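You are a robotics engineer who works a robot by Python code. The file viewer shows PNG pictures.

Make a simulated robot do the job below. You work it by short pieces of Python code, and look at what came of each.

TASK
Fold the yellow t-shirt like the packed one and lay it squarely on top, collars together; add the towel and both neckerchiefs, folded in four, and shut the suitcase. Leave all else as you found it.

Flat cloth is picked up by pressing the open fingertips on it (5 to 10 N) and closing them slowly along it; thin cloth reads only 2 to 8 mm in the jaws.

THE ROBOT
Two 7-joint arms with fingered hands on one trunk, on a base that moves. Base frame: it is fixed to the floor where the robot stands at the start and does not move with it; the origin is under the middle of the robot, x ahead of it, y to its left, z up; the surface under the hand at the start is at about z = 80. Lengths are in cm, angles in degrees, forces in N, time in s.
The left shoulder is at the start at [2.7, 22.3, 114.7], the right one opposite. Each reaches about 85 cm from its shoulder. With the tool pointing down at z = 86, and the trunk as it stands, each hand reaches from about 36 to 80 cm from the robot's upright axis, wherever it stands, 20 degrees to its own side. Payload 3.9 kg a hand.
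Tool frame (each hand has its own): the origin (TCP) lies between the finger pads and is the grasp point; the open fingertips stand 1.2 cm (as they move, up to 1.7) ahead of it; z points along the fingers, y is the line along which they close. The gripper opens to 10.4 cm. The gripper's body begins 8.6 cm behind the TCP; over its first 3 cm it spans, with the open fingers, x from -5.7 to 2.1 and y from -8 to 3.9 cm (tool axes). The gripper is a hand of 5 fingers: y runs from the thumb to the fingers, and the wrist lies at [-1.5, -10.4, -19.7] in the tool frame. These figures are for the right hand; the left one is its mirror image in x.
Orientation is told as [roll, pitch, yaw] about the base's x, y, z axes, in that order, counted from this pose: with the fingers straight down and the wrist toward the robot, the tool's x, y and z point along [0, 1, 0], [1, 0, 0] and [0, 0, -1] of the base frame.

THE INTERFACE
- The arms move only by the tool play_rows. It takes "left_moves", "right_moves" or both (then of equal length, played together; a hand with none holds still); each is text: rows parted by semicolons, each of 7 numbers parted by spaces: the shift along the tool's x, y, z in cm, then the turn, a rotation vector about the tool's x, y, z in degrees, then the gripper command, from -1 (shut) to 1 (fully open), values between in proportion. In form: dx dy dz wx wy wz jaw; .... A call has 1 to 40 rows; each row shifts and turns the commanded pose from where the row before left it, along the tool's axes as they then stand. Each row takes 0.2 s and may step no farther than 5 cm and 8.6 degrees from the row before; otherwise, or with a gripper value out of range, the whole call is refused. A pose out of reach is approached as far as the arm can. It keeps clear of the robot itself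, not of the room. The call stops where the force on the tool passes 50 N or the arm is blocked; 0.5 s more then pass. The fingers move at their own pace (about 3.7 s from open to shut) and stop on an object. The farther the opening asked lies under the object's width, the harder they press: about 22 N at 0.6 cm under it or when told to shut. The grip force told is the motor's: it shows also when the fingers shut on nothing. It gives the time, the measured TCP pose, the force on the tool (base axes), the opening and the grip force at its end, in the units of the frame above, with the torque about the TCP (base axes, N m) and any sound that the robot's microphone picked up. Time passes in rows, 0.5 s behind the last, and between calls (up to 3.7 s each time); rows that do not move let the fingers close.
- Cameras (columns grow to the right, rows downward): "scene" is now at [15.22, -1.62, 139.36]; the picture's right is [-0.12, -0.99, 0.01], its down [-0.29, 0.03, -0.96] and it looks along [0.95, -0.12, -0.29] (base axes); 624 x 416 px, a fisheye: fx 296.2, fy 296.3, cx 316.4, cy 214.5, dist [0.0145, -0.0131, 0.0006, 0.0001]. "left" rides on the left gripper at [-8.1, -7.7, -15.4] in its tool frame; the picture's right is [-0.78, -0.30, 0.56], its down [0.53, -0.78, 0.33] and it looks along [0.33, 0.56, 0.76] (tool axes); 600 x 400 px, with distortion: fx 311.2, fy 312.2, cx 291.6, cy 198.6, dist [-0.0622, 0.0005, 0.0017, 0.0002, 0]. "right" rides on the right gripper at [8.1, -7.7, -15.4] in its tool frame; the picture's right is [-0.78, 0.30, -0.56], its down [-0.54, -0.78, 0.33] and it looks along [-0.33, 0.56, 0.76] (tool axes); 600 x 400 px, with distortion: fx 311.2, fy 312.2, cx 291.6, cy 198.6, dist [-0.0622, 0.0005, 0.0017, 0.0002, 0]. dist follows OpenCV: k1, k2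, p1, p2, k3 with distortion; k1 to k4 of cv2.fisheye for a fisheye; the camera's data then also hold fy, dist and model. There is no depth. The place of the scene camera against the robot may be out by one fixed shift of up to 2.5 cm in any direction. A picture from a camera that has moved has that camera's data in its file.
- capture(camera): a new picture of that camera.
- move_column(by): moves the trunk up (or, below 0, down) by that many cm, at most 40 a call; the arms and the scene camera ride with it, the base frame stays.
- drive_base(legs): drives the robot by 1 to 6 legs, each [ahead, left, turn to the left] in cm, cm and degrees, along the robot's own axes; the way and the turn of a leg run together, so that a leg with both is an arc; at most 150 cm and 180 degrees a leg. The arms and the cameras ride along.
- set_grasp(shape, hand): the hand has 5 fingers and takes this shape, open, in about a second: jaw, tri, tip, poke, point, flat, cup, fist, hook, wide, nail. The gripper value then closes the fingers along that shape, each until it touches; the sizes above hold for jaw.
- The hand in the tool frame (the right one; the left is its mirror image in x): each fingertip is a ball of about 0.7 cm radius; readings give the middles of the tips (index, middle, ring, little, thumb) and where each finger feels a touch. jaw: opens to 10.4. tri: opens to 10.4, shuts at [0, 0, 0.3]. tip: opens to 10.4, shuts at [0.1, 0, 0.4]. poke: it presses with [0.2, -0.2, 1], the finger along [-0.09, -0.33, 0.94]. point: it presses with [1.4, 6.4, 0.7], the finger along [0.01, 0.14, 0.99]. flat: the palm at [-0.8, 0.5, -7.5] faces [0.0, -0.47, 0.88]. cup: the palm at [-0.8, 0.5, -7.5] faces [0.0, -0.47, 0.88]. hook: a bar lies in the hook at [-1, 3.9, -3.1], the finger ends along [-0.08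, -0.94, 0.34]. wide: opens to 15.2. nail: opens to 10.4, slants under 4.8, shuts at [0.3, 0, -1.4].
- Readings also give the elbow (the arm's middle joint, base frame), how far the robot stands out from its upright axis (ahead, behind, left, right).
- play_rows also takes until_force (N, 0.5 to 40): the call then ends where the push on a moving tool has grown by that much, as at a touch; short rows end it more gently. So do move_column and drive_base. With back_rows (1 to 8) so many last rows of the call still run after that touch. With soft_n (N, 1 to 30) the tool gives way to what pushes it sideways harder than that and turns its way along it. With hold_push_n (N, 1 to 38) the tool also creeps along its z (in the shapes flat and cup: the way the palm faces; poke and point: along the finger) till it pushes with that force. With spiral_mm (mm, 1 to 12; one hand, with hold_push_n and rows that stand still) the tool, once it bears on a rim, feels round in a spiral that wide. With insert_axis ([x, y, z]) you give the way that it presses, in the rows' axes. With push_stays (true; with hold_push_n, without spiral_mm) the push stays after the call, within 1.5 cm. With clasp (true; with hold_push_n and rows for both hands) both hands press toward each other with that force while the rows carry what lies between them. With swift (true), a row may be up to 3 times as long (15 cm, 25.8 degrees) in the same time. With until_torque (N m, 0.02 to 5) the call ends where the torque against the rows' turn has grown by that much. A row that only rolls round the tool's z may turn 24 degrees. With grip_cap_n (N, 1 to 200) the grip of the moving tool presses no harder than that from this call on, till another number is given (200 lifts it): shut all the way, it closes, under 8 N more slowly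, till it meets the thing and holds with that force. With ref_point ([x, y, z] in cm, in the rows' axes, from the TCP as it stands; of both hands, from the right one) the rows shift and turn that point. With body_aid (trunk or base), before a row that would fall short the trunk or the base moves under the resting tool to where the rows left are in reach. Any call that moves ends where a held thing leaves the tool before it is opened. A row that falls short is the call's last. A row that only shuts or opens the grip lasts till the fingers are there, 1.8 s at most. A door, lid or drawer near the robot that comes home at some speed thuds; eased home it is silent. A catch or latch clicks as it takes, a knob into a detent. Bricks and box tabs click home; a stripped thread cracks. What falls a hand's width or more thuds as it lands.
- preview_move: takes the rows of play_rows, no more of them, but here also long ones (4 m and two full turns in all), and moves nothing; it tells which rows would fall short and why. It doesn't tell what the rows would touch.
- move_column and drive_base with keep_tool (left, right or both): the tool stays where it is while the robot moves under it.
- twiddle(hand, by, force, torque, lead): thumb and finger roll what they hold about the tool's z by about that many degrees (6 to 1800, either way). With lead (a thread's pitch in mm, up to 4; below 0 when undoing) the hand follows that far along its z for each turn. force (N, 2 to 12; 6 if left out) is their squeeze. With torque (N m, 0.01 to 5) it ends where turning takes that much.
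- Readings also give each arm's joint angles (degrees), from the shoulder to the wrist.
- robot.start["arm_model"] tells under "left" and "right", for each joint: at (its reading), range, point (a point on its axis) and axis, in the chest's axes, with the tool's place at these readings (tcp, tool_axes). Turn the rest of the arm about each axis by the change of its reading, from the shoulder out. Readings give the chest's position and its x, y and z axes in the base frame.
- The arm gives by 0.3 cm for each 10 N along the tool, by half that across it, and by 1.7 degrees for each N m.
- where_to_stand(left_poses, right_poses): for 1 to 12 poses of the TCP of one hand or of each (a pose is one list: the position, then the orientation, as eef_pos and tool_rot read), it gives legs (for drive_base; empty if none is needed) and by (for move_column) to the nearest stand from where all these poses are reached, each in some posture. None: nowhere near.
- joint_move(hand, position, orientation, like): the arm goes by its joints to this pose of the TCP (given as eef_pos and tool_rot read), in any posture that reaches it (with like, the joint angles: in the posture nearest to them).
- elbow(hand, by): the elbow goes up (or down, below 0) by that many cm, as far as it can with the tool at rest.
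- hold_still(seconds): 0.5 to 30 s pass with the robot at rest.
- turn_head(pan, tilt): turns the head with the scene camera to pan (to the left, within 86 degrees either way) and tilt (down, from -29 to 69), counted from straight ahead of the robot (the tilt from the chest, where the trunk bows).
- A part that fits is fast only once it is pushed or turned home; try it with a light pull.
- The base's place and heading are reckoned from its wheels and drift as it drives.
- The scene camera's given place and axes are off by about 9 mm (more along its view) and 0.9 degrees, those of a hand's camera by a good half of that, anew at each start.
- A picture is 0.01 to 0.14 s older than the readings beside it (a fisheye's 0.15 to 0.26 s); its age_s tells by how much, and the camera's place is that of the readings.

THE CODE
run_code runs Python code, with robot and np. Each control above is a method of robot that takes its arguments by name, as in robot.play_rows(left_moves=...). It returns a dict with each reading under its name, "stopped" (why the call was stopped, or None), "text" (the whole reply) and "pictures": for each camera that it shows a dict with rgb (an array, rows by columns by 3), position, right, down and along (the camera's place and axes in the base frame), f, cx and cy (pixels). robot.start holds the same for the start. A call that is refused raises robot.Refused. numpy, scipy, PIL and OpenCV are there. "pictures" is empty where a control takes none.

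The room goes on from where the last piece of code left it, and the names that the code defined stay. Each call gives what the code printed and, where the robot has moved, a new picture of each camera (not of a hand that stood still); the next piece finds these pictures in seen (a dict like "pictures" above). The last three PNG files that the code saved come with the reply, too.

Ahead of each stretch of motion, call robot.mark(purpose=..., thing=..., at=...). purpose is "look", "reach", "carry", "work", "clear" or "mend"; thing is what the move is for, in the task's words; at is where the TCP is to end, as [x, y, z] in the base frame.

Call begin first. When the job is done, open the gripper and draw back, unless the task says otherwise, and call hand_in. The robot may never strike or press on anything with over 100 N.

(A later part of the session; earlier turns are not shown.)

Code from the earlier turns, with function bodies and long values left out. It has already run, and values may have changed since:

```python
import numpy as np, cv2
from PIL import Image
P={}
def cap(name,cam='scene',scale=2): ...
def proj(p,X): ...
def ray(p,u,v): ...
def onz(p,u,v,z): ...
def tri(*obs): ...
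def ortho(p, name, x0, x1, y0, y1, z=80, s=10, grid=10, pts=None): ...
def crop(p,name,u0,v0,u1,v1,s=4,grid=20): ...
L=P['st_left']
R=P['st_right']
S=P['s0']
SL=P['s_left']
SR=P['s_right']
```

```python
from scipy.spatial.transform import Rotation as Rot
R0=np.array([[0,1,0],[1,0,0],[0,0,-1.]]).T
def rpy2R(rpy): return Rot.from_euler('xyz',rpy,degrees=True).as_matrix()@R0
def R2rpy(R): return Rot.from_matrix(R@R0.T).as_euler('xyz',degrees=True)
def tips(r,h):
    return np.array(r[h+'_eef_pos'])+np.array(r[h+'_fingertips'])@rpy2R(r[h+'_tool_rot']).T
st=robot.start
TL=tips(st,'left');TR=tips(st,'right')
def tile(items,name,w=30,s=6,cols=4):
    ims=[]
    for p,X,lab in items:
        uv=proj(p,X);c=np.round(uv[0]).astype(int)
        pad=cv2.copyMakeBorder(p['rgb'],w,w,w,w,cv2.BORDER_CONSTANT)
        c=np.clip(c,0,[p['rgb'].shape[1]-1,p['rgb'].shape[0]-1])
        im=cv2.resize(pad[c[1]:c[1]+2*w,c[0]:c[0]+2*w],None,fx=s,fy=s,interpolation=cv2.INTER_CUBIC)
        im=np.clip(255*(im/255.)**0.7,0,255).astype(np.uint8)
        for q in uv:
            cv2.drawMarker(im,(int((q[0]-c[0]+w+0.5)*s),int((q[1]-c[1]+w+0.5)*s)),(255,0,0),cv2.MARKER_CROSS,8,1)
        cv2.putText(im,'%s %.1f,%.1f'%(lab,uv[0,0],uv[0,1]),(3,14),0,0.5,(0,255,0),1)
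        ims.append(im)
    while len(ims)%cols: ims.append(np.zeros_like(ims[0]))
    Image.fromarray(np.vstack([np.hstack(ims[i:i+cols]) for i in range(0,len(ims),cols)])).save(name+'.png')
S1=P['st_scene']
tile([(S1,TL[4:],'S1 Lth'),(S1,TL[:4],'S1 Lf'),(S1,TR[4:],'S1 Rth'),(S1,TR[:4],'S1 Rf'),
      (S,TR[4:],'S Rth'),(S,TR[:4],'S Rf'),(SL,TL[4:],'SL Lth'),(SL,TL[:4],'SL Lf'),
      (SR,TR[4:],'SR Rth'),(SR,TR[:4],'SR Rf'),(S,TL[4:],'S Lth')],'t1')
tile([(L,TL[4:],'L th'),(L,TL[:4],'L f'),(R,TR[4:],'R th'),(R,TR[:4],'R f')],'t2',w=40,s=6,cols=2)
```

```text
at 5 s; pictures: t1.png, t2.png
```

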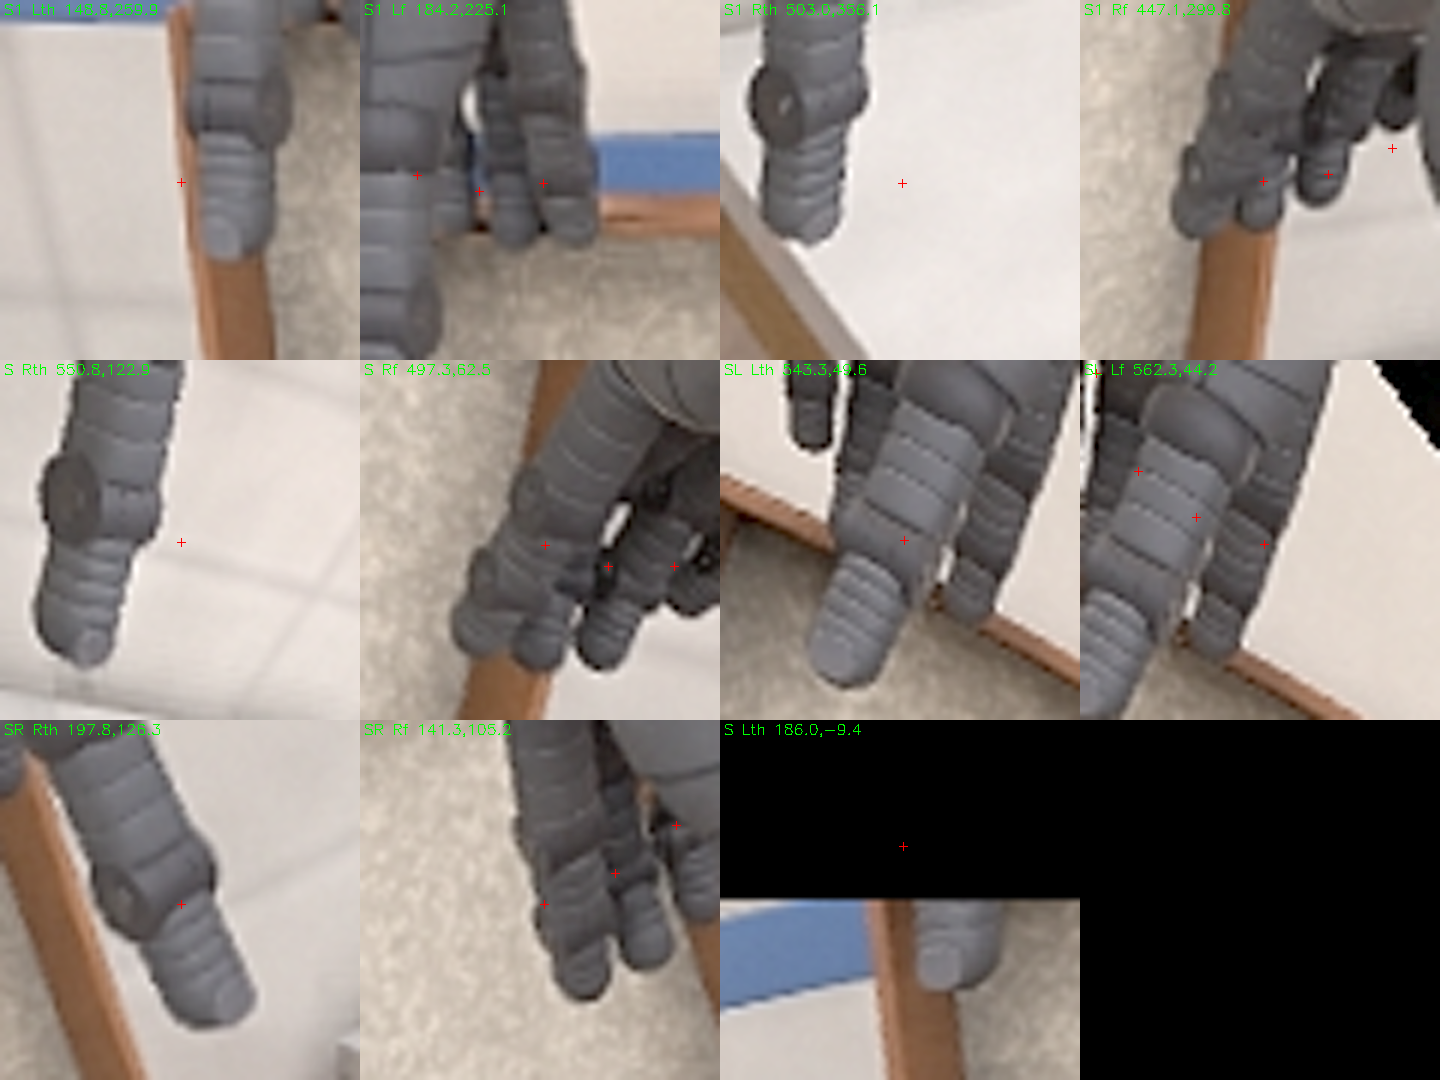

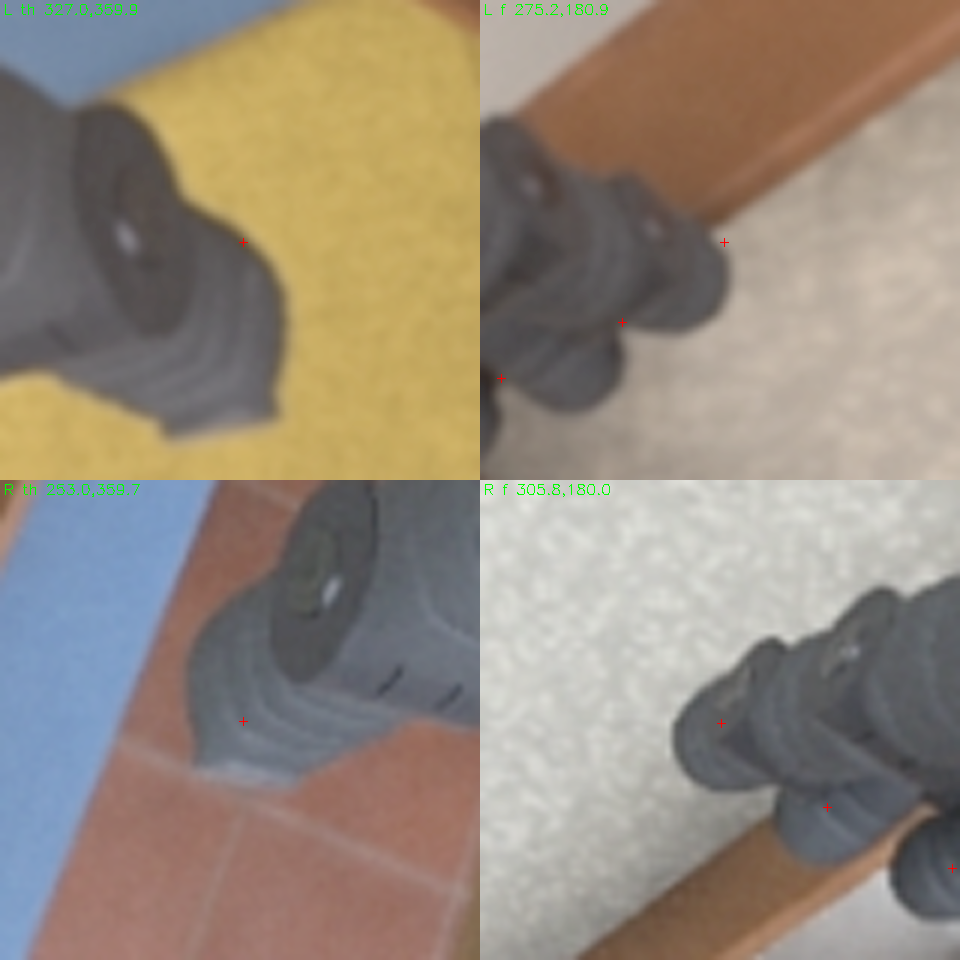

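```python
from scipy.optimize import least_squares
for k in P: P[k]['cam']='left' if k=='st_left' else 'right' if k=='st_right' else 'scene'
CAL={'scene':np.zeros(9),'left':np.zeros(9),'right':np.zeros(9)}
def cal(p,C=None):
    C=C or CAL
    c=C[p['cam']]
    M=np.stack([p['right'],p['down'],p['along']],1)
    M2=M@Rot.from_rotvec(np.radians(c[3:6])).as_matrix()
    q=dict(p);q['position']=np.array(p['position'])+M@c[:3]+c[6:9]
    q['right'],q['down'],q['along']=M2.T
    return q
known=[(S1,TL[4],158,267.4,1.5),(S1,TL[0],188.7,231.6,1),(S1,TL[1],179.2,232.3,1),(S1,TR[4],486,360.3,1.5),
(S1,TR[0],436.1,305.1,1),(S1,TR[1],446.6,304.1,1),(S1,TR[2],456.8,300.3,1),(S1,TR[3],469.4,287.6,1),
(S,TR[4],533.3,136.9,1.5),(S,TR[0],486.1,76.5,1),(S,TR[1],496.5,79,1),(S,TR[2],507,79,1),(S,TR[3],521.8,70.3,1.5),
(SL,TL[4],533.8,67.9,1.5),(SL,TL[0],554.5,59.2,1),(SL,TL[3],527.8,31.3,1),
(SR,TR[4],202.8,140.3,1.5),(SR,TR[0],147.6,116.5,1),(SR,TR[1],158.3,111.9,1),(SR,TR[2],167.5,103.7,1),(S,TL[4],195,8.8,1.5),
(L,TL[0],267.9,187.2,1.5),(L,TL[1],249.9,200.9,1.5),(L,TL[4],324,379,4),
(R,TR[0],306.8,182.5,1.5),(R,TR[1],323.6,195.3,1.5),(R,TR[2],342.3,204.2,1.5),(R,TR[4],254,358.5,4)]
ties={'hL':[(L,448,307),(S,266,190),(SL,473.5,252.5),(SR,72,343)],
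'hR':[(R,185.5,230),(S,414,194.5),(SL,576.5,346.5),(SR,178,249),(S1,385,413)],
'iBL':[(L,403,338),(S,225,215),(SL,425,245),(SR,68,386)],
'iBR':[(R,220,275),(S,447,221),(SL,577,387),(SR,224,244)],
'cR':[(L,533.5,333),(R,13,205),(S,306,242)],
'cL':[(L,465,361),(S,254,240.5)],
'rBL':[(L,386,338),(S,215.5,192.5)],
'rBR':[(R,241,266),(S,461,199.5),(SR,219,220.5)],
'lidBL':[(L,382,332),(S,215.5,187.5)],
'lidBR':[(R,244.5,262),(S,461,193.5)],
'lidTL':[(L,193,232),(S1,148.5,232),(SL,509.5,38)],
'lidTR':[(R,467,110),(S1,456,226),(S,514,16)],
}
def bundle(known,ties,zties={}):
    names=list(ties)
    X0=np.array([tri(*[(cal(p),u,v) for p,u,v in ties[n]])[0] for n in names])
    def unpack(x):
        return {'scene':x[:9],'left':np.r_[x[9:15],0,0,0],'right':np.r_[x[15:21],0,0,0]},x[21:].reshape(-1,3)
    sig=np.r_[.45,.45,.8,.55,.55,.55,1.3,1.3,1.3,[.3,.3,.5,.33,.33,.33]*2]
    def res(x):
        C,X=unpack(x);out=[x[:21]/sig];cache={}
        def cc(p):
            if id(p) not in cache: cache[id(p)]=cal(p,C)
            return cache[id(p)]
        for p,Xk,u,v,s in known: out.append((proj(cc(p),Xk)[0]-[u,v])/s)
        for n,Xi in zip(names,X):
            for p,u,v in ties[n]: out.append((proj(cc(p),Xi)[0]-[u,v])/0.8)
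            if n in zties: out.append([(Xi[2]-zties[n])/0.15])
        return np.concatenate(out)
    x0=np.r_[CAL['scene'],CAL['left'][:6],CAL['right'][:6],X0.ravel()]
    s=least_squares(res,x0,loss='soft_l1')
    C,X=unpack(s.x)
    CAL.update(C)
    print(C);print('rms',np.sqrt(np.mean(s.fun[21:]**2)))
    for n,Xi in zip(names,X): print(n,Xi,[np.round(proj(cal(p),Xi)[0]-[u,v],1).tolist() for p,u,v in ties[n]])
    print([np.round(proj(cal(p),Xk)[0]-[u,v],1).tolist() for p,Xk,u,v,s in known])
    return dict(zip(names,X))
PT=bundle(known,ties)
```

```text
{'scene': array([ 0.02, -0.27, -1.55, -0.35, -0.02, -0.46, -0.56, -0.18,  1.46]), 'left': array([ 0.28, -0.36,  0.91,  0.31,  0.5 ,  0.05,  0.  ,  0.  ,  0.  ]), 'right': array([-0.06, -0.12, -0.51, -0.11,  0.14, -0.05,  0.  ,  0.  ,  0.  ])}
rms 0.5317435135225193
hL [47.61  9.99 88.42] [[0.4, -0.2], [0.1, 0.0], [-1.1, 0.0], [-0.5, -0.2]]
hR [ 46.87 -20.2   88.59] [[-0.2, -0.1], [0.3, -0.4], [-0.2, 0.2], [0.5, -0.4], [-0.6, 0.2]]
iBL [47.01 20.27 80.4 ] [[0.3, -0.2], [1.4, -0.6], [-2.0, 0.3], [-1.5, 0.5]]
iBR [ 45.9  -30.6   80.25] [[-0.1, -0.2], [-0.3, -0.5], [0.2, 0.5], [0.3, 0.2]]
cR [40.05  1.78 80.77] [[-0.2, 0.2], [-0.0, -0.1], [0.7, -0.0]]
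cL [40.19 12.73 80.83] [[-0.3, 0.2], [0.6, -0.0]]
rBL [47.35 20.89 88.  ] [[0.1, -0.1], [-0.2, 0.0]]
rBR [ 46.49 -31.2   87.72] [[0.6, 0.9], [-0.7, -0.1], [-0.5, 0.2]]
lidBL [48.34 20.97 88.43] [[0.1, -0.0], [-0.1, 0.0]]
lidBR [ 46.83 -30.77  89.32] [[0.0, 0.1], [-0.1, -0.1]]
lidTL [ 55.72  20.32 125.88] [[0.1, -0.1], [-0.6, -0.2], [0.2, 0.2]]
lidTR [ 55.83 -31.89 125.4 ] [[0.1, -0.1], [0.5, 0.3], [-0.5, -0.1]]
[[0.1, -0.7], [0.8, 0.2], [0.1, 0.5], [-0.4, -0.9], [0.2, -0.3], [0.2, -0.2], [0.4, -0.6], [0.3, 0.3], [-0.6, -1.1], [0.4, -0.4], [0.4, 0.1], [0.7, -0.2], [0.2, 0.3], [-0.7, 0.3], [-0.1, -0.4], [0.5, -0.2], [-1.2, 0.8], [-0.1, 0.8], [0.2, 0.4], [0.6, 0.7], [-0.5, 0.2], [-0.2, -0.0], [0.4, 0.0], [-3.1, -0.3], [-1.2, -1.0], [-0.8, -0.1], [0.9, 1.0], [0.6, -2.1]]
at 5 s; pictures: none, as the robot has not moved
```

```python
def cap(name,cam='scene',scale=2,save=True):
    p=robot.capture(camera=cam)['pictures'][cam];p['cam']=cam
    P[name]=p
    if save:
        im=Image.fromarray(p['rgb']);im.resize((im.width*scale,im.height*scale),Image.LANCZOS).save(name+'.png')
    return p
ortho(cal(S),'o0',0,80,-45,120,s=8)
ortho(cal(SL),'o1',0,80,-10,160,s=8)
ortho(cal(S),'o2',10,50,-10,25,z=81,s=24,grid=5)
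```

```text
at 5 s; pictures: o0.png, o1.png, o2.png
```

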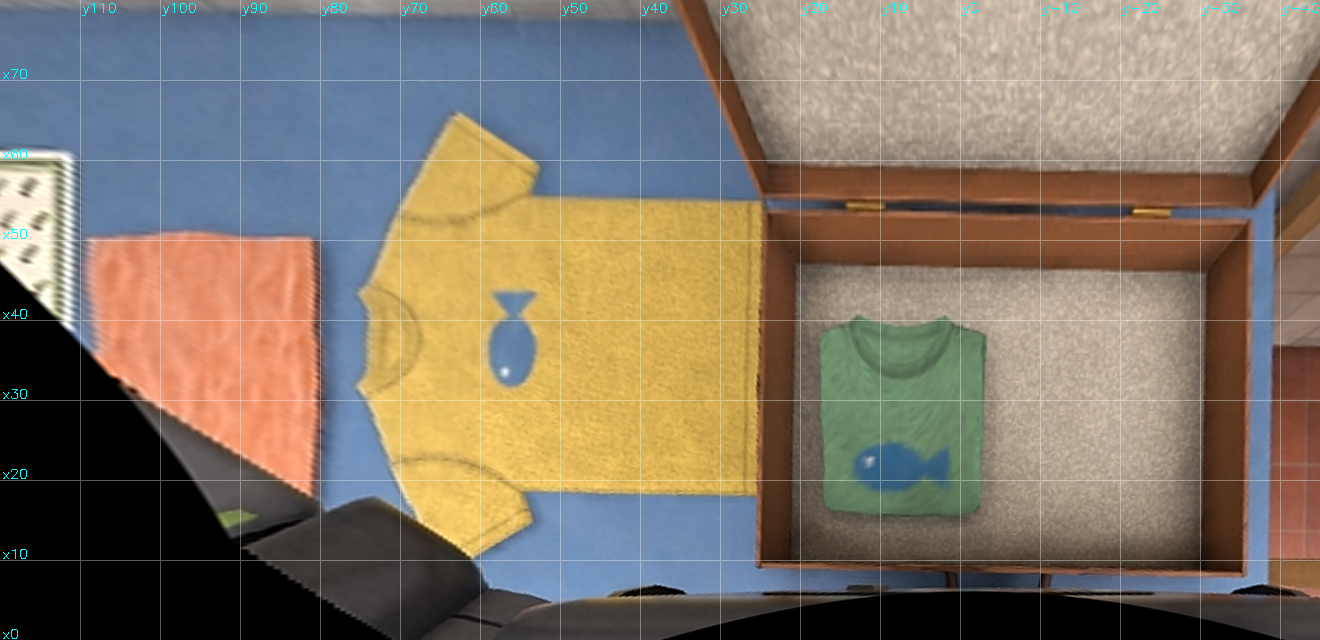

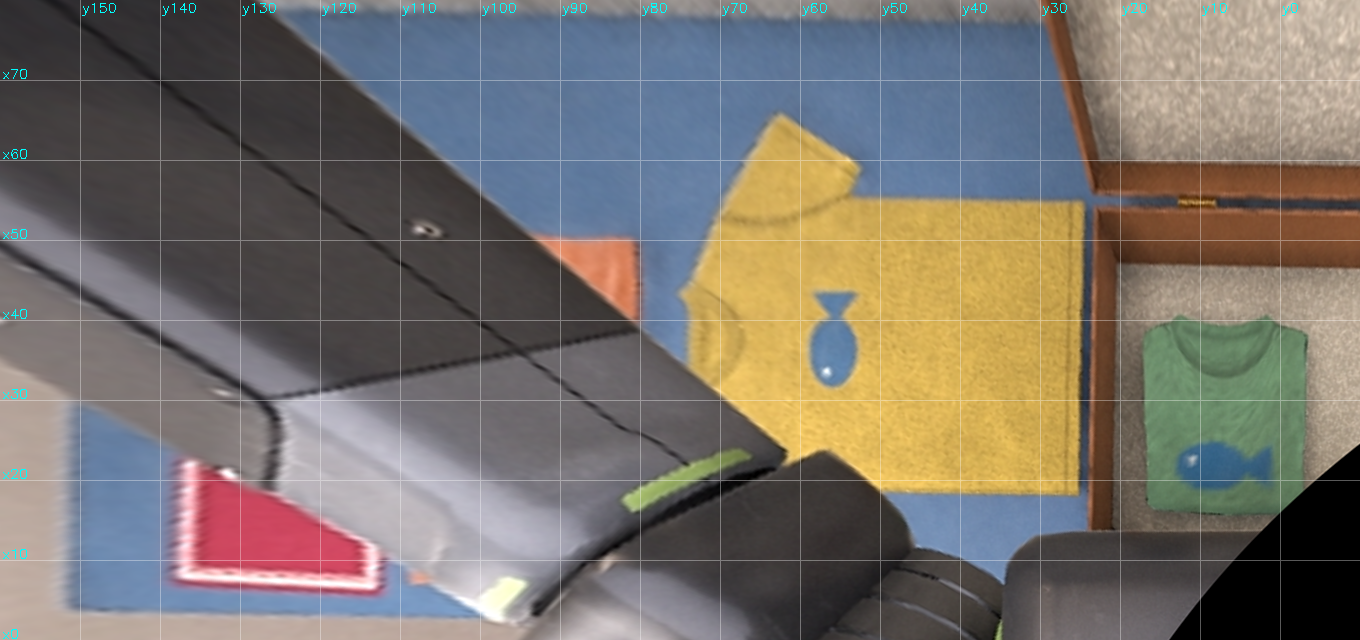

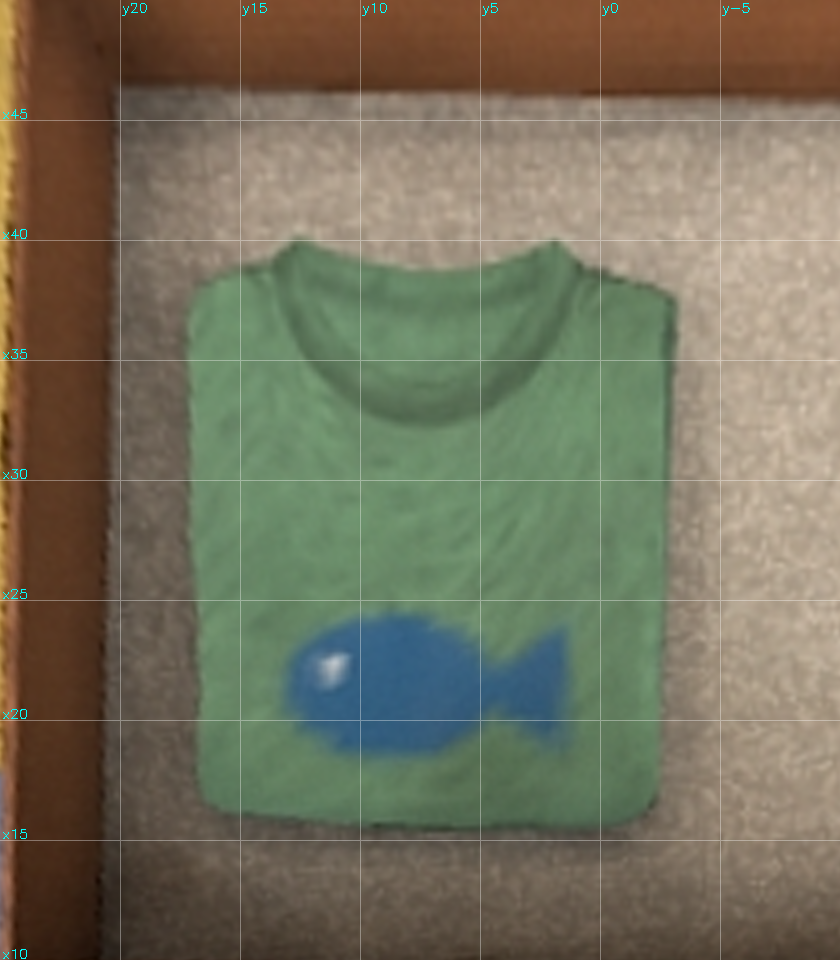

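```python
import time
print('left wall foot',onz(cal(SL),0,314,0),onz(cal(SL),111,235,0))
print('right far floor',onz(cal(SR),578,145,0),onz(cal(SR),623,175,0))
print('white table',onz(cal(SR),225,150,80),onz(cal(SR),408,255,80))
lp=[[47,68.5,81,0,0,0],[23,68.5,103,0,0,0],[27,68.5,81,0,0,0],[48,68.5,103,0,0,0],[51,68.5,81,0,0,0]]
rp=[[p[0],28.5]+p[2:] for p in lp]
r=robot.where_to_stand(left_poses=lp,right_poses=rp);print(r['text'])
ortho(cal(S),'o0',5,70,20,80,s=16,grid=5)
crop(S1,'c1',260,190,360,250,s=10)
crop(R,'c2',0,180,80,300,s=8)
```

```text
left wall foot [-174.22  183.47    0.  ] [-43.42 176.85   0.  ]
right far floor [-146.85 -463.84    0.  ] [-246.52 -471.31    0.  ]
white table [ 74.99 -56.93  80.  ] [  9.4 -55.   80. ]
legs: [[-7.5, 30.0, 0.0]]
by: 0.0
at 5 s; pictures: scene, o0.png, c1.png, c2.png
```

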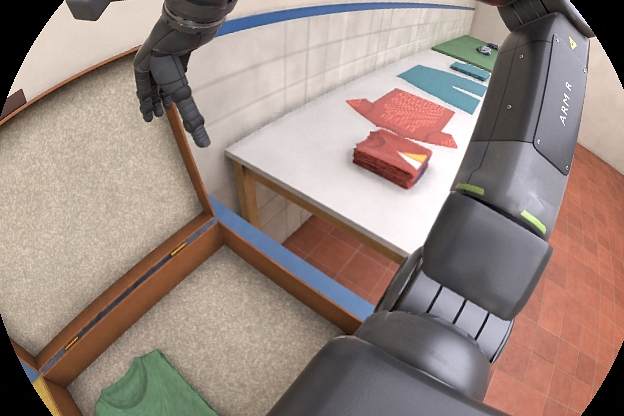

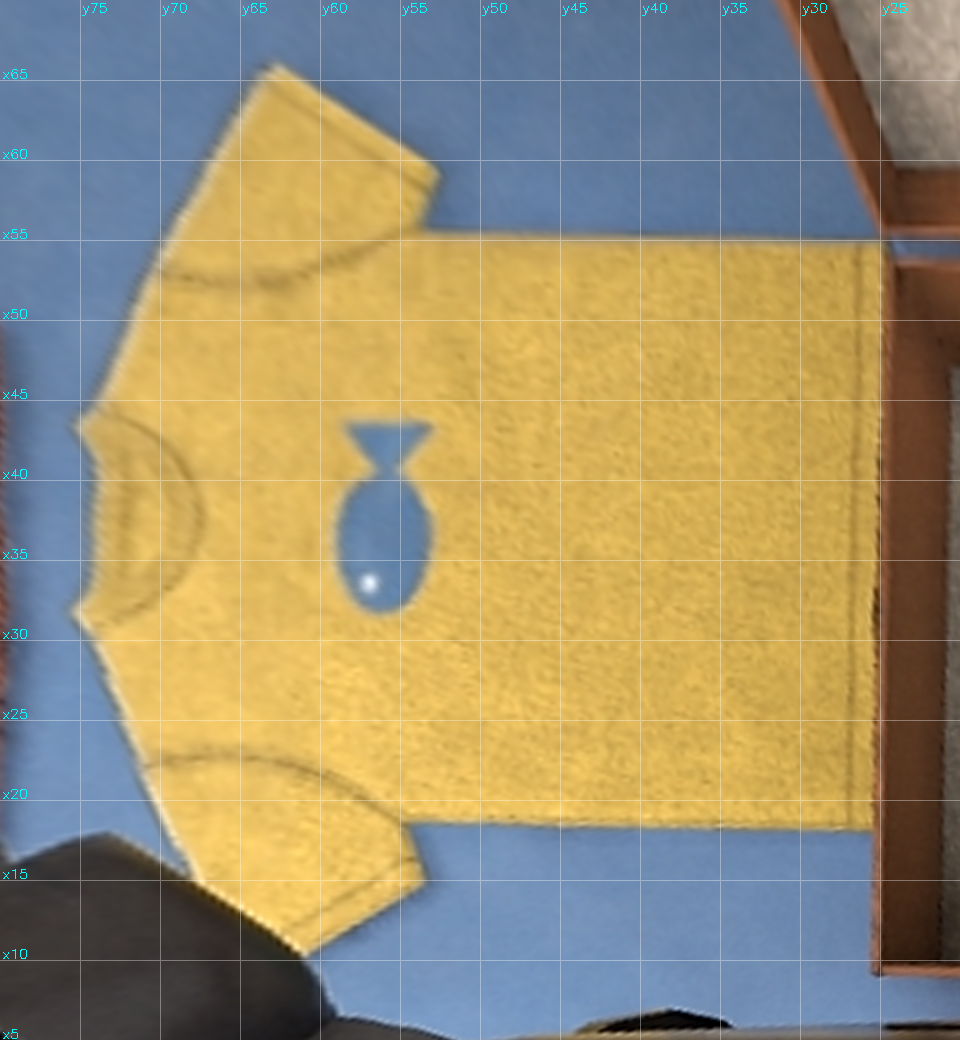

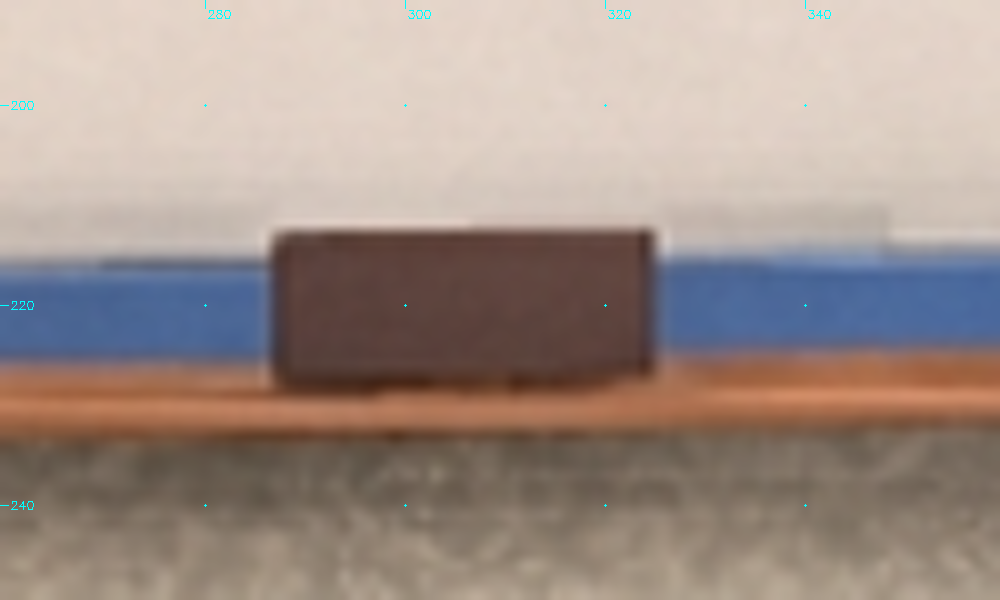

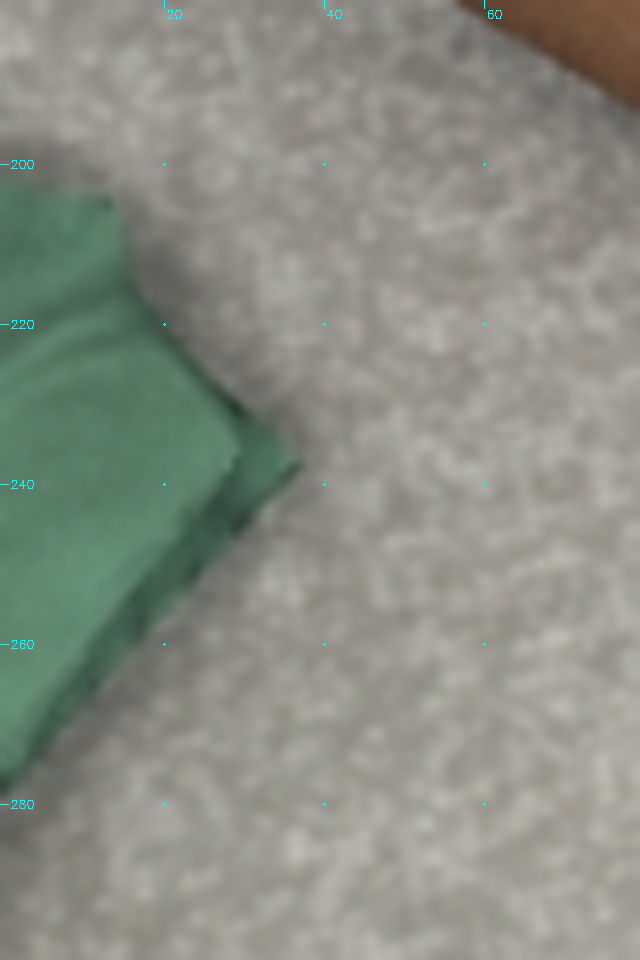

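```python
ST={}
def upd(r,show=True):
    ST.update({k:v for k,v in r.items() if k not in('pictures',)})
    if show:
        print('t',r['time'],'stopped:',r['stopped'],'| base',r.get('robot x, y, heading'),'trunk',r.get('trunk travel left (down, up)'))
        for h in ['left','right']:
            print(' ',h,r[h+'_eef_pos'],r[h+'_tool_rot'],'F',r[h+'_wrist_force'],'w',r[h+'_gripper_width'],'g',r[h+'_grasp_force'],'elb',r[h+'_elbow'],'q',r[h+'_joint angles'])
        std=('time','left_eef','left_tool','left_wrist','left_moment','left_grip','left_grasp','left_shape','left_fingertips','left_joint','left_elbow','right_eef','right_tool','right_wrist','right_moment','right_grip','right_grasp','right_shape','right_fingertips','right_joint','right_elbow','trunk travel','robot x','stands out','chest','head pan')
        for l in r['text'].split('\n'):
            if not l.startswith(std): print('  >',l)
    return r
robot.mark(purpose="reach", thing="yellow t-shirt", at=[32,61.7,126.5])
upd(robot.turn_head(pan=0,tilt=48),False)
upd(robot.drive_base(legs=[[-17,48.5,0]]))
p=cap('a0')
ortho(cal(p),'o0',0,75,15,120,s=12,grid=5)
```

```text
t 10.4 stopped: None | base [-17.18, 48.31, -0.3] trunk [-26.4, 12.8]
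  left [31.51, 61.69, 126.43] [0.0, 0.0, -0.1] F [-0.2, -0.1, 0.2] w 10.36 g 0.1 elb [8.7, 86.7, 131.7] q [129.2, 32.5, -81.3, 88.0, 88.6, -98.0, 55.4]
  right [19.86, 25.76, 119.06] [0.1, 0.1, -0.1] F [0.1, 0.0, 0.1] w 10.36 g 0.0 elb [-13.2, 4.1, 138.9] q [4.1, 135.6, 32.3, 122.0, -64.1, 61.7, -128.0]
at 10 s; pictures: scene, right, left, a0.png, o0.png
```

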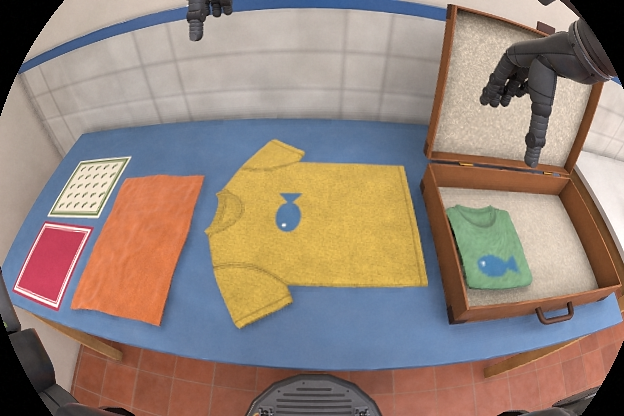

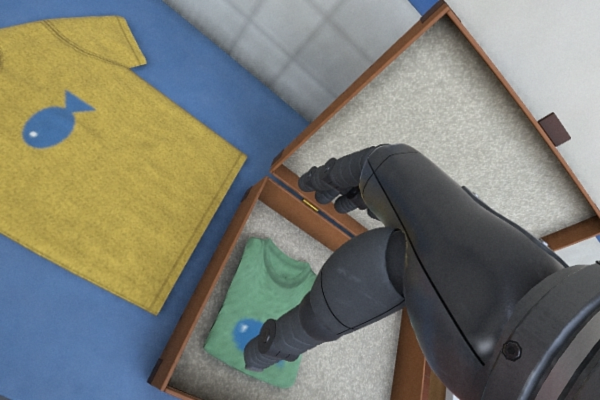

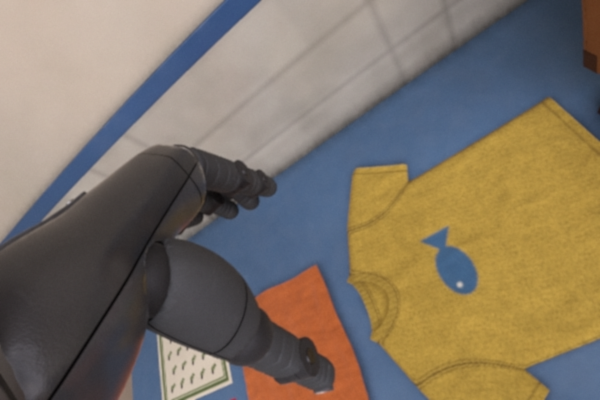

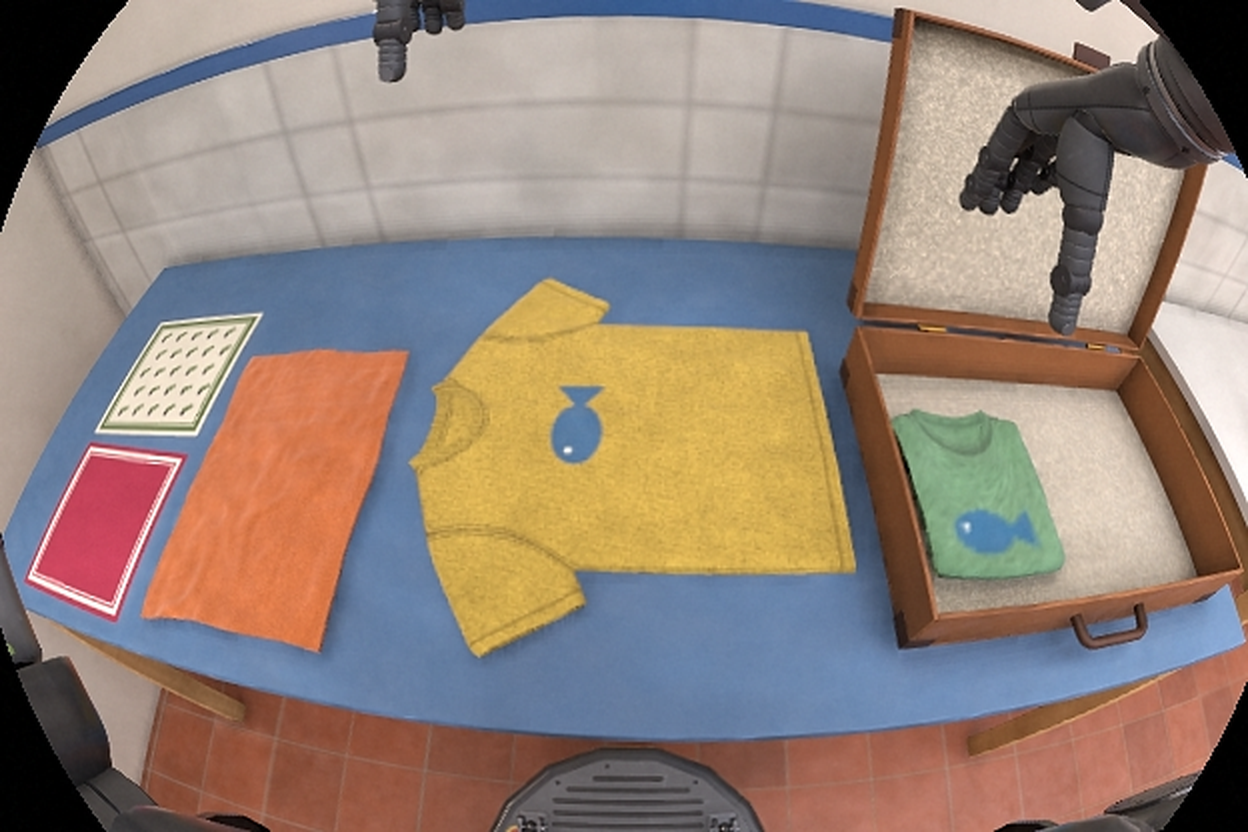

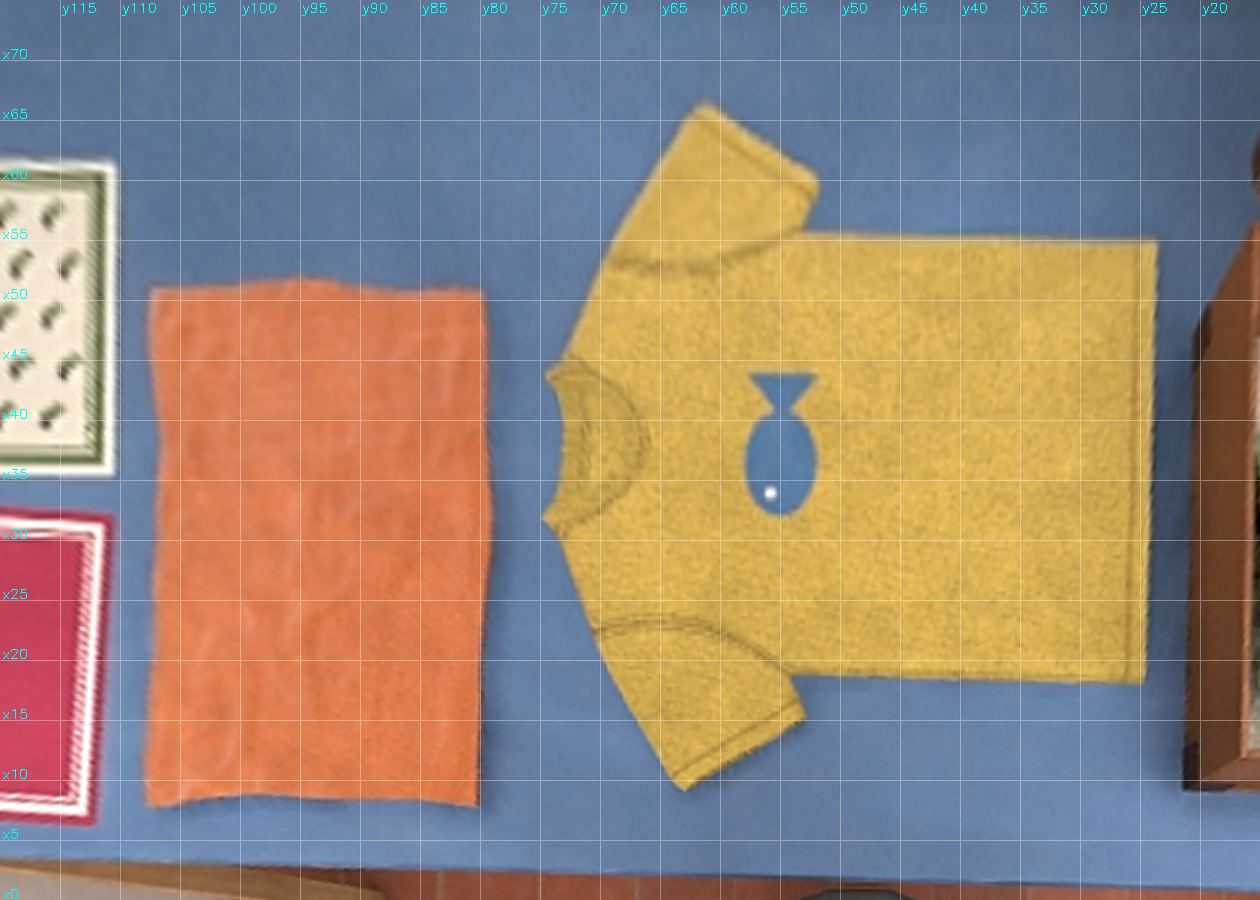

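```python
A=P['a0'];AL=cap('a0l','left',save=False);AR=cap('a0r','right',save=False)
feat={'eye':(33.9,55.8),'hemN':(18.1,24.7),'hemF':(55,23.5),'slF':(66.6,61.2),'slF2':(60,51.7),'colF':(43.8,74.6),'colN':(31.8,74.8),'tailT':(43.9,57.7),'tailB':(43.9,51.8),'towFR':(50.9,79.7),'slN2':(15.2,52.9)}
def featview(pics,feat,name,z=80,w=2.5,s=24):
    rows=[]
    for p in pics:
        row=[]
        for n,(x,y) in feat.items():
            im=ortho(cal(p),None,x-w,x+w,y-w,y+w,z=z,s=s,grid=0).copy()
            c=int(w*s);cv2.drawMarker(im,(c,c),(255,0,0),cv2.MARKER_CROSS,10,1);cv2.putText(im,n,(2,12),0,0.4,(255,255,255),1)
            row.append(im)
        rows.append(np.hstack(row))
    Image.fromarray(np.vstack(rows)).save(name+'.png')
featview([A,AL,AR],feat,'t1')
```

```text
Traceback (most recent call last):
  File "code11", line 14, in <module>
    featview([A,AL,AR],feat,'t1')
    ~~~~~~~~^^^^^^^^^^^^^^^^^^^^^
  File "code11", line 12, in featview
    rows.append(np.hstack(row))
                ~~~~~~~~~^^^^^
ValueError: all the input array dimensions except for the concatenation axis must match exactly, but along dimension 0, the array at index 0 has size 120 and the array at index 6 has size 119
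at 10 s; pictures: none, as the robot has not moved
```

```python
_ortho=ortho
def ortho(p,name,x0,x1,y0,y1,z=80,s=10,grid=10,pts=None):
    return _ortho(p,name,x0-1e-6,x1,y0-1e-6,y1,z,s,grid,pts)
featview([A,AL,AR],feat,'t1')
```

```text
at 10 s; pictures: t1.png
```

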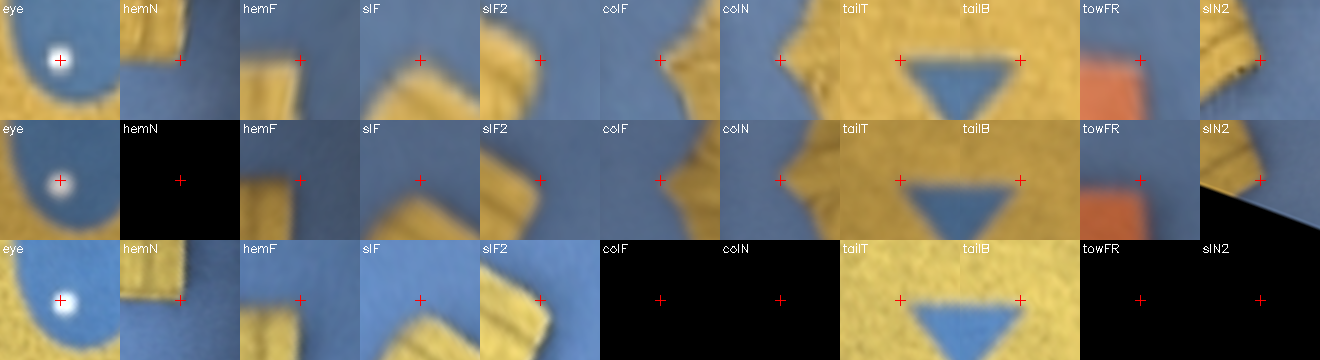

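```python
from scipy.interpolate import PchipInterpolator
from scipy.spatial.transform import Slerp
def G(w): return float(np.clip(w/5.2-1,-1,1))
JAW={'left':1.0,'right':1.0}
def pose(h): return np.array(ST[h+'_eef_pos'],float),rpy2R(ST[h+'_tool_rot'])
def ori(yaw=0,tilt=0,lean=0):
    # tilt>0: fingers point toward the tool's +y side (ahead); lean: about the tool's y heading
    return Rot.from_euler('z',yaw,degrees=True).as_matrix()@Rot.from_euler('y',-tilt,degrees=True).as_matrix()@Rot.from_euler('x',lean,degrees=True).as_matrix()@R0
def W(p,R=None,w=None): return (np.array(p,float),R,w)
def sample(h,wps,ns,smooth=True,start=None):
    p0,Rr=start if start else pose(h)
    ps=[p0];Rs=[Rr];gs=[JAW[h]]
    for p,R_,w in wps:
        ps.append(p);Rs.append(Rs[-1] if R_ is None else R_);gs.append(gs[-1] if w is None else G(w))
    t=np.r_[0,np.cumsum(ns)];tt=np.arange(t[-1]+1)
    ps=np.array(ps)
    pp=PchipInterpolator(t,ps,axis=0)(tt) if (smooth and len(t)>2) else np.stack([np.interp(tt,t,ps[:,i]) for i in range(3)],1)
    RR=Slerp(t,Rot.from_matrix(np.array(Rs)))(tt).as_matrix()
    return pp,RR,np.interp(tt,t,gs)
def torows(pp,RR,gg):
    rows=[]
    for i in range(len(pp)-1):
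        d=RR[i].T@(pp[i+1]-pp[i]);w=np.degrees(Rot.from_matrix(RR[i].T@RR[i+1]).as_rotvec())
        assert np.linalg.norm(d)<=5 and np.linalg.norm(w)<=8.6,(i,d,w)
        rows.append(' '.join('%.3f'%v for v in np.r_[d,w,gg[i+1]]))
    return '; '.join(rows)
def go(left=None,right=None,ns=None,preview=False,smooth=True,show=True,**kw):
    a={};end={}
    for h,wps in (('left',left),('right',right)):
        if wps is not None:
            pp,RR,gg=sample(h,wps,ns,smooth);a[h+'_moves']=torows(pp,RR,gg);end[h]=gg[-1]
    if preview:
        r=robot.preview_move(**a);print(r['text']);return r
    r=robot.play_rows(**a,**kw);JAW.update(end)
    return upd(r,show)
Y0=-1.4
lw=[W([46,68.3,97],ori(Y0),6),W([47.6,68.4,84.5])]
rw=[W([42,29,97],ori(Y0),6),W([46.55,28,84.5])]
go(lw,rw,[10,6],preview=True)
```

```text
right hand would fall short: row 13, 14, 15, 16 (row 13: joint 1, 2 at its end (1 is at the shoulder); short by 1.3 cm and 0.0 degrees; another posture of the arm reaches the last pose; with body_aid the robot looks for a place from which the rows are in reach)
left fingertips at the last pose, as now bent (base frame): [[53.3, 67.7, 84.3], [53.5, 69.4, 84.2], [53.6, 71.1, 84.6], [53.4, 72.6, 86.5], [41.7, 68.6, 84.4]]
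right fingertips at the last pose, as now bent (base frame): [[52.3, 28.5, 84.3], [52.4, 26.8, 84.2], [52.3, 25.1, 84.6], [52.1, 23.6, 86.5], [40.6, 28.2, 84.4]]
at 10 s; pictures: scene
```

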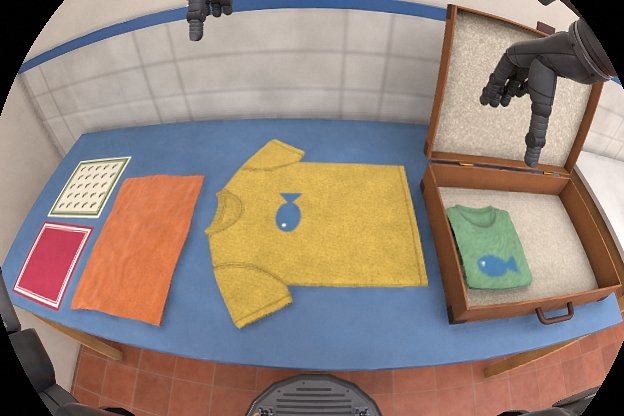

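```python
AM=robot.start['arm_model']
def fk(h,q,chest=None):
    m=AM[h];Rm=np.eye(3);t=np.zeros(3);pts=[];axs=[]
    for i in range(7):
        a=np.array(m['axis'][i]);a/=np.linalg.norm(a);p=np.array(m['point'][i])
        pts.append(Rm@p+t);axs.append(Rm@a)
        Ri=Rot.from_rotvec(a*np.radians(q[i]-m['at'][i])).as_matrix()
        t=Rm@(p-Ri@p)+t;Rm=Rm@Ri
    tcp=Rm@np.array(m['tcp'])+t;T=Rm@np.array(m['tool_axes']).T
    cp,C=chest if chest else (np.array(ST['chest position']),np.array(ST['chest axes']).T)
    return C@tcp+cp,C@T,np.array(pts)@C.T+cp,np.array(axs)@C.T
for h in ['left','right']:
    p,T,pts,_=fk(h,ST[h+'_joint angles']);print(p,R2rpy(T),pts[3],ST[h+'_eef_pos'],ST[h+'_elbow'])
def ik(h,p,Rt,q0,chest=None,wq=0.02,qref=None):
    rg=np.array(AM[h]['range']);qref=np.array(q0,float) if qref is None else np.array(qref,float)
    def res(q):
        pp,T,_,_=fk(h,q,chest)
        return np.r_[(pp-p)*3,np.degrees(Rot.from_matrix(T@Rt.T).as_rotvec())*2,wq*(q-qref)]
    s=least_squares(res,np.clip(q0,rg[:,0]+1,rg[:,1]-1),bounds=(rg[:,0],rg[:,1]))
    return s.x,np.linalg.norm(s.fun[:6])
rng=np.random.default_rng(0)
for h,pt in (('right',[46.55,28,84.5]),('left',[47.6,68.4,84.5])):
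    rg=np.array(AM[h]['range']);sol=[]
    for i in range(25):
        q,e=ik(h,np.array(pt),ori(Y0),rng.uniform(rg[:,0],rg[:,1]),wq=0.005)
        if e<0.3: sol.append(q)
    for q in sorted(sol,key=lambda q:q[1]): print(h,np.round(q),fk(h,q)[2][3])
```

```text
[ 31.46  61.76 126.55] [-0.04 -0.05 -0.03] [  8.63  86.8  131.69] [31.51, 61.69, 126.43] [8.7, 86.7, 131.7]
[ 19.78  25.81 119.14] [ 0.04  0.12 -0.08] [-13.25   4.14 138.88] [19.86, 25.76, 119.06] [-13.2, 4.1, 138.9]
right [112. -23. 147.  77. 102.  24. 110.] [ 14.97  38.02 122.83]
right [112. -23. 147.  77. -78. -24. -71.] [ 14.97  38.02 122.84]
right [112. -23. 147.  77. -78. -24. -71.] [ 14.97  38.02 122.84]
right [ 46.  -9.  11.  77. -10. -81.  -7.] [ 8.65 30.89 91.99]
right [ 45.  -2.   2.  77.  -3. -82.  -0.] [ 8.58 27.52 91.49]
right [  49.   18.  -27.   77. -160.   78. -158.] [ 9.23 16.91 94.17]
right [ 112.   21. -147.   77.   76.  -26.   75.] [ 15.2   15.25 122.94]
right [ 54.  25. -39.  77.  28. -75.  30.] [ 9.78 13.69 96.69]
right [ 60.  30. -52.  77.  35. -71.  37.] [10.4  11.32 99.6 ]
right [ 63.  32. -57.  77.  38. -69.  40.] [ 10.71  10.47 101.04]
right [  96.   34. -114.   77. -118.   45. -117.] [ 13.61   9.51 115.01]
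right [  68.   34.  -67.   77. -137.   65. -135.] [ 11.23   9.42 103.49]
right [  95.   34. -112.   77. -119.   46. -118.] [ 13.52   9.36 114.57]
right [  83.   36.  -92.   77. -126.   55. -125.] [ 12.5    8.48 109.62]
left [ 54. -23.  35.  74. 153.  74. 154.] [10.09 59.1  96.43]
left [110. -23. 145.  74. -80. -27. -69.] [ 15.24  59.11 121.97]
left [110. -23. 145.  74. -80. -27. -69.] [ 15.24  59.11 121.96]
left [111. -22. 147.  74.  99.  25. 111.] [ 15.34  59.65 122.4 ]
left [111. -22. 147.  74.  99.  25. 111.] [ 15.34  59.65 122.4 ]
left [111. -22. 147.  74.  99.  25. 111.] [ 15.34  59.65 122.4 ]
left [ 106.   26. -135.   74. -105.   32. -115.] [ 15.2   83.84 119.93]
left [ 106.   26. -135.   74.   75.  -32.   65.] [ 15.19  83.85 119.94]
left [ 104.   28. -131.   74.   73.  -34.   63.] [ 15.    84.64 118.92]
left [ 63.  30. -56.  74.  39. -67.  36.] [ 11.36  85.65 100.86]
left [ 101.   30. -124.   74.   70.  -38.   61.] [ 14.69  85.66 117.34]
left [  99.   31. -120.   74. -112.   40. -120.] [ 14.5   86.17 116.32]
left [ 71.  33. -72.  74.  47. -61.  43.] [ 12.14  87.21 104.61]
left [  92.   33. -107.   74.   62.  -47.   56.] [ 13.88  87.32 113.2 ]
left [ 79.  35. -84.  74.  53. -56.  47.] [ 12.77  87.77 107.69]
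at 10 s; pictures: none, as the robot has not moved
```

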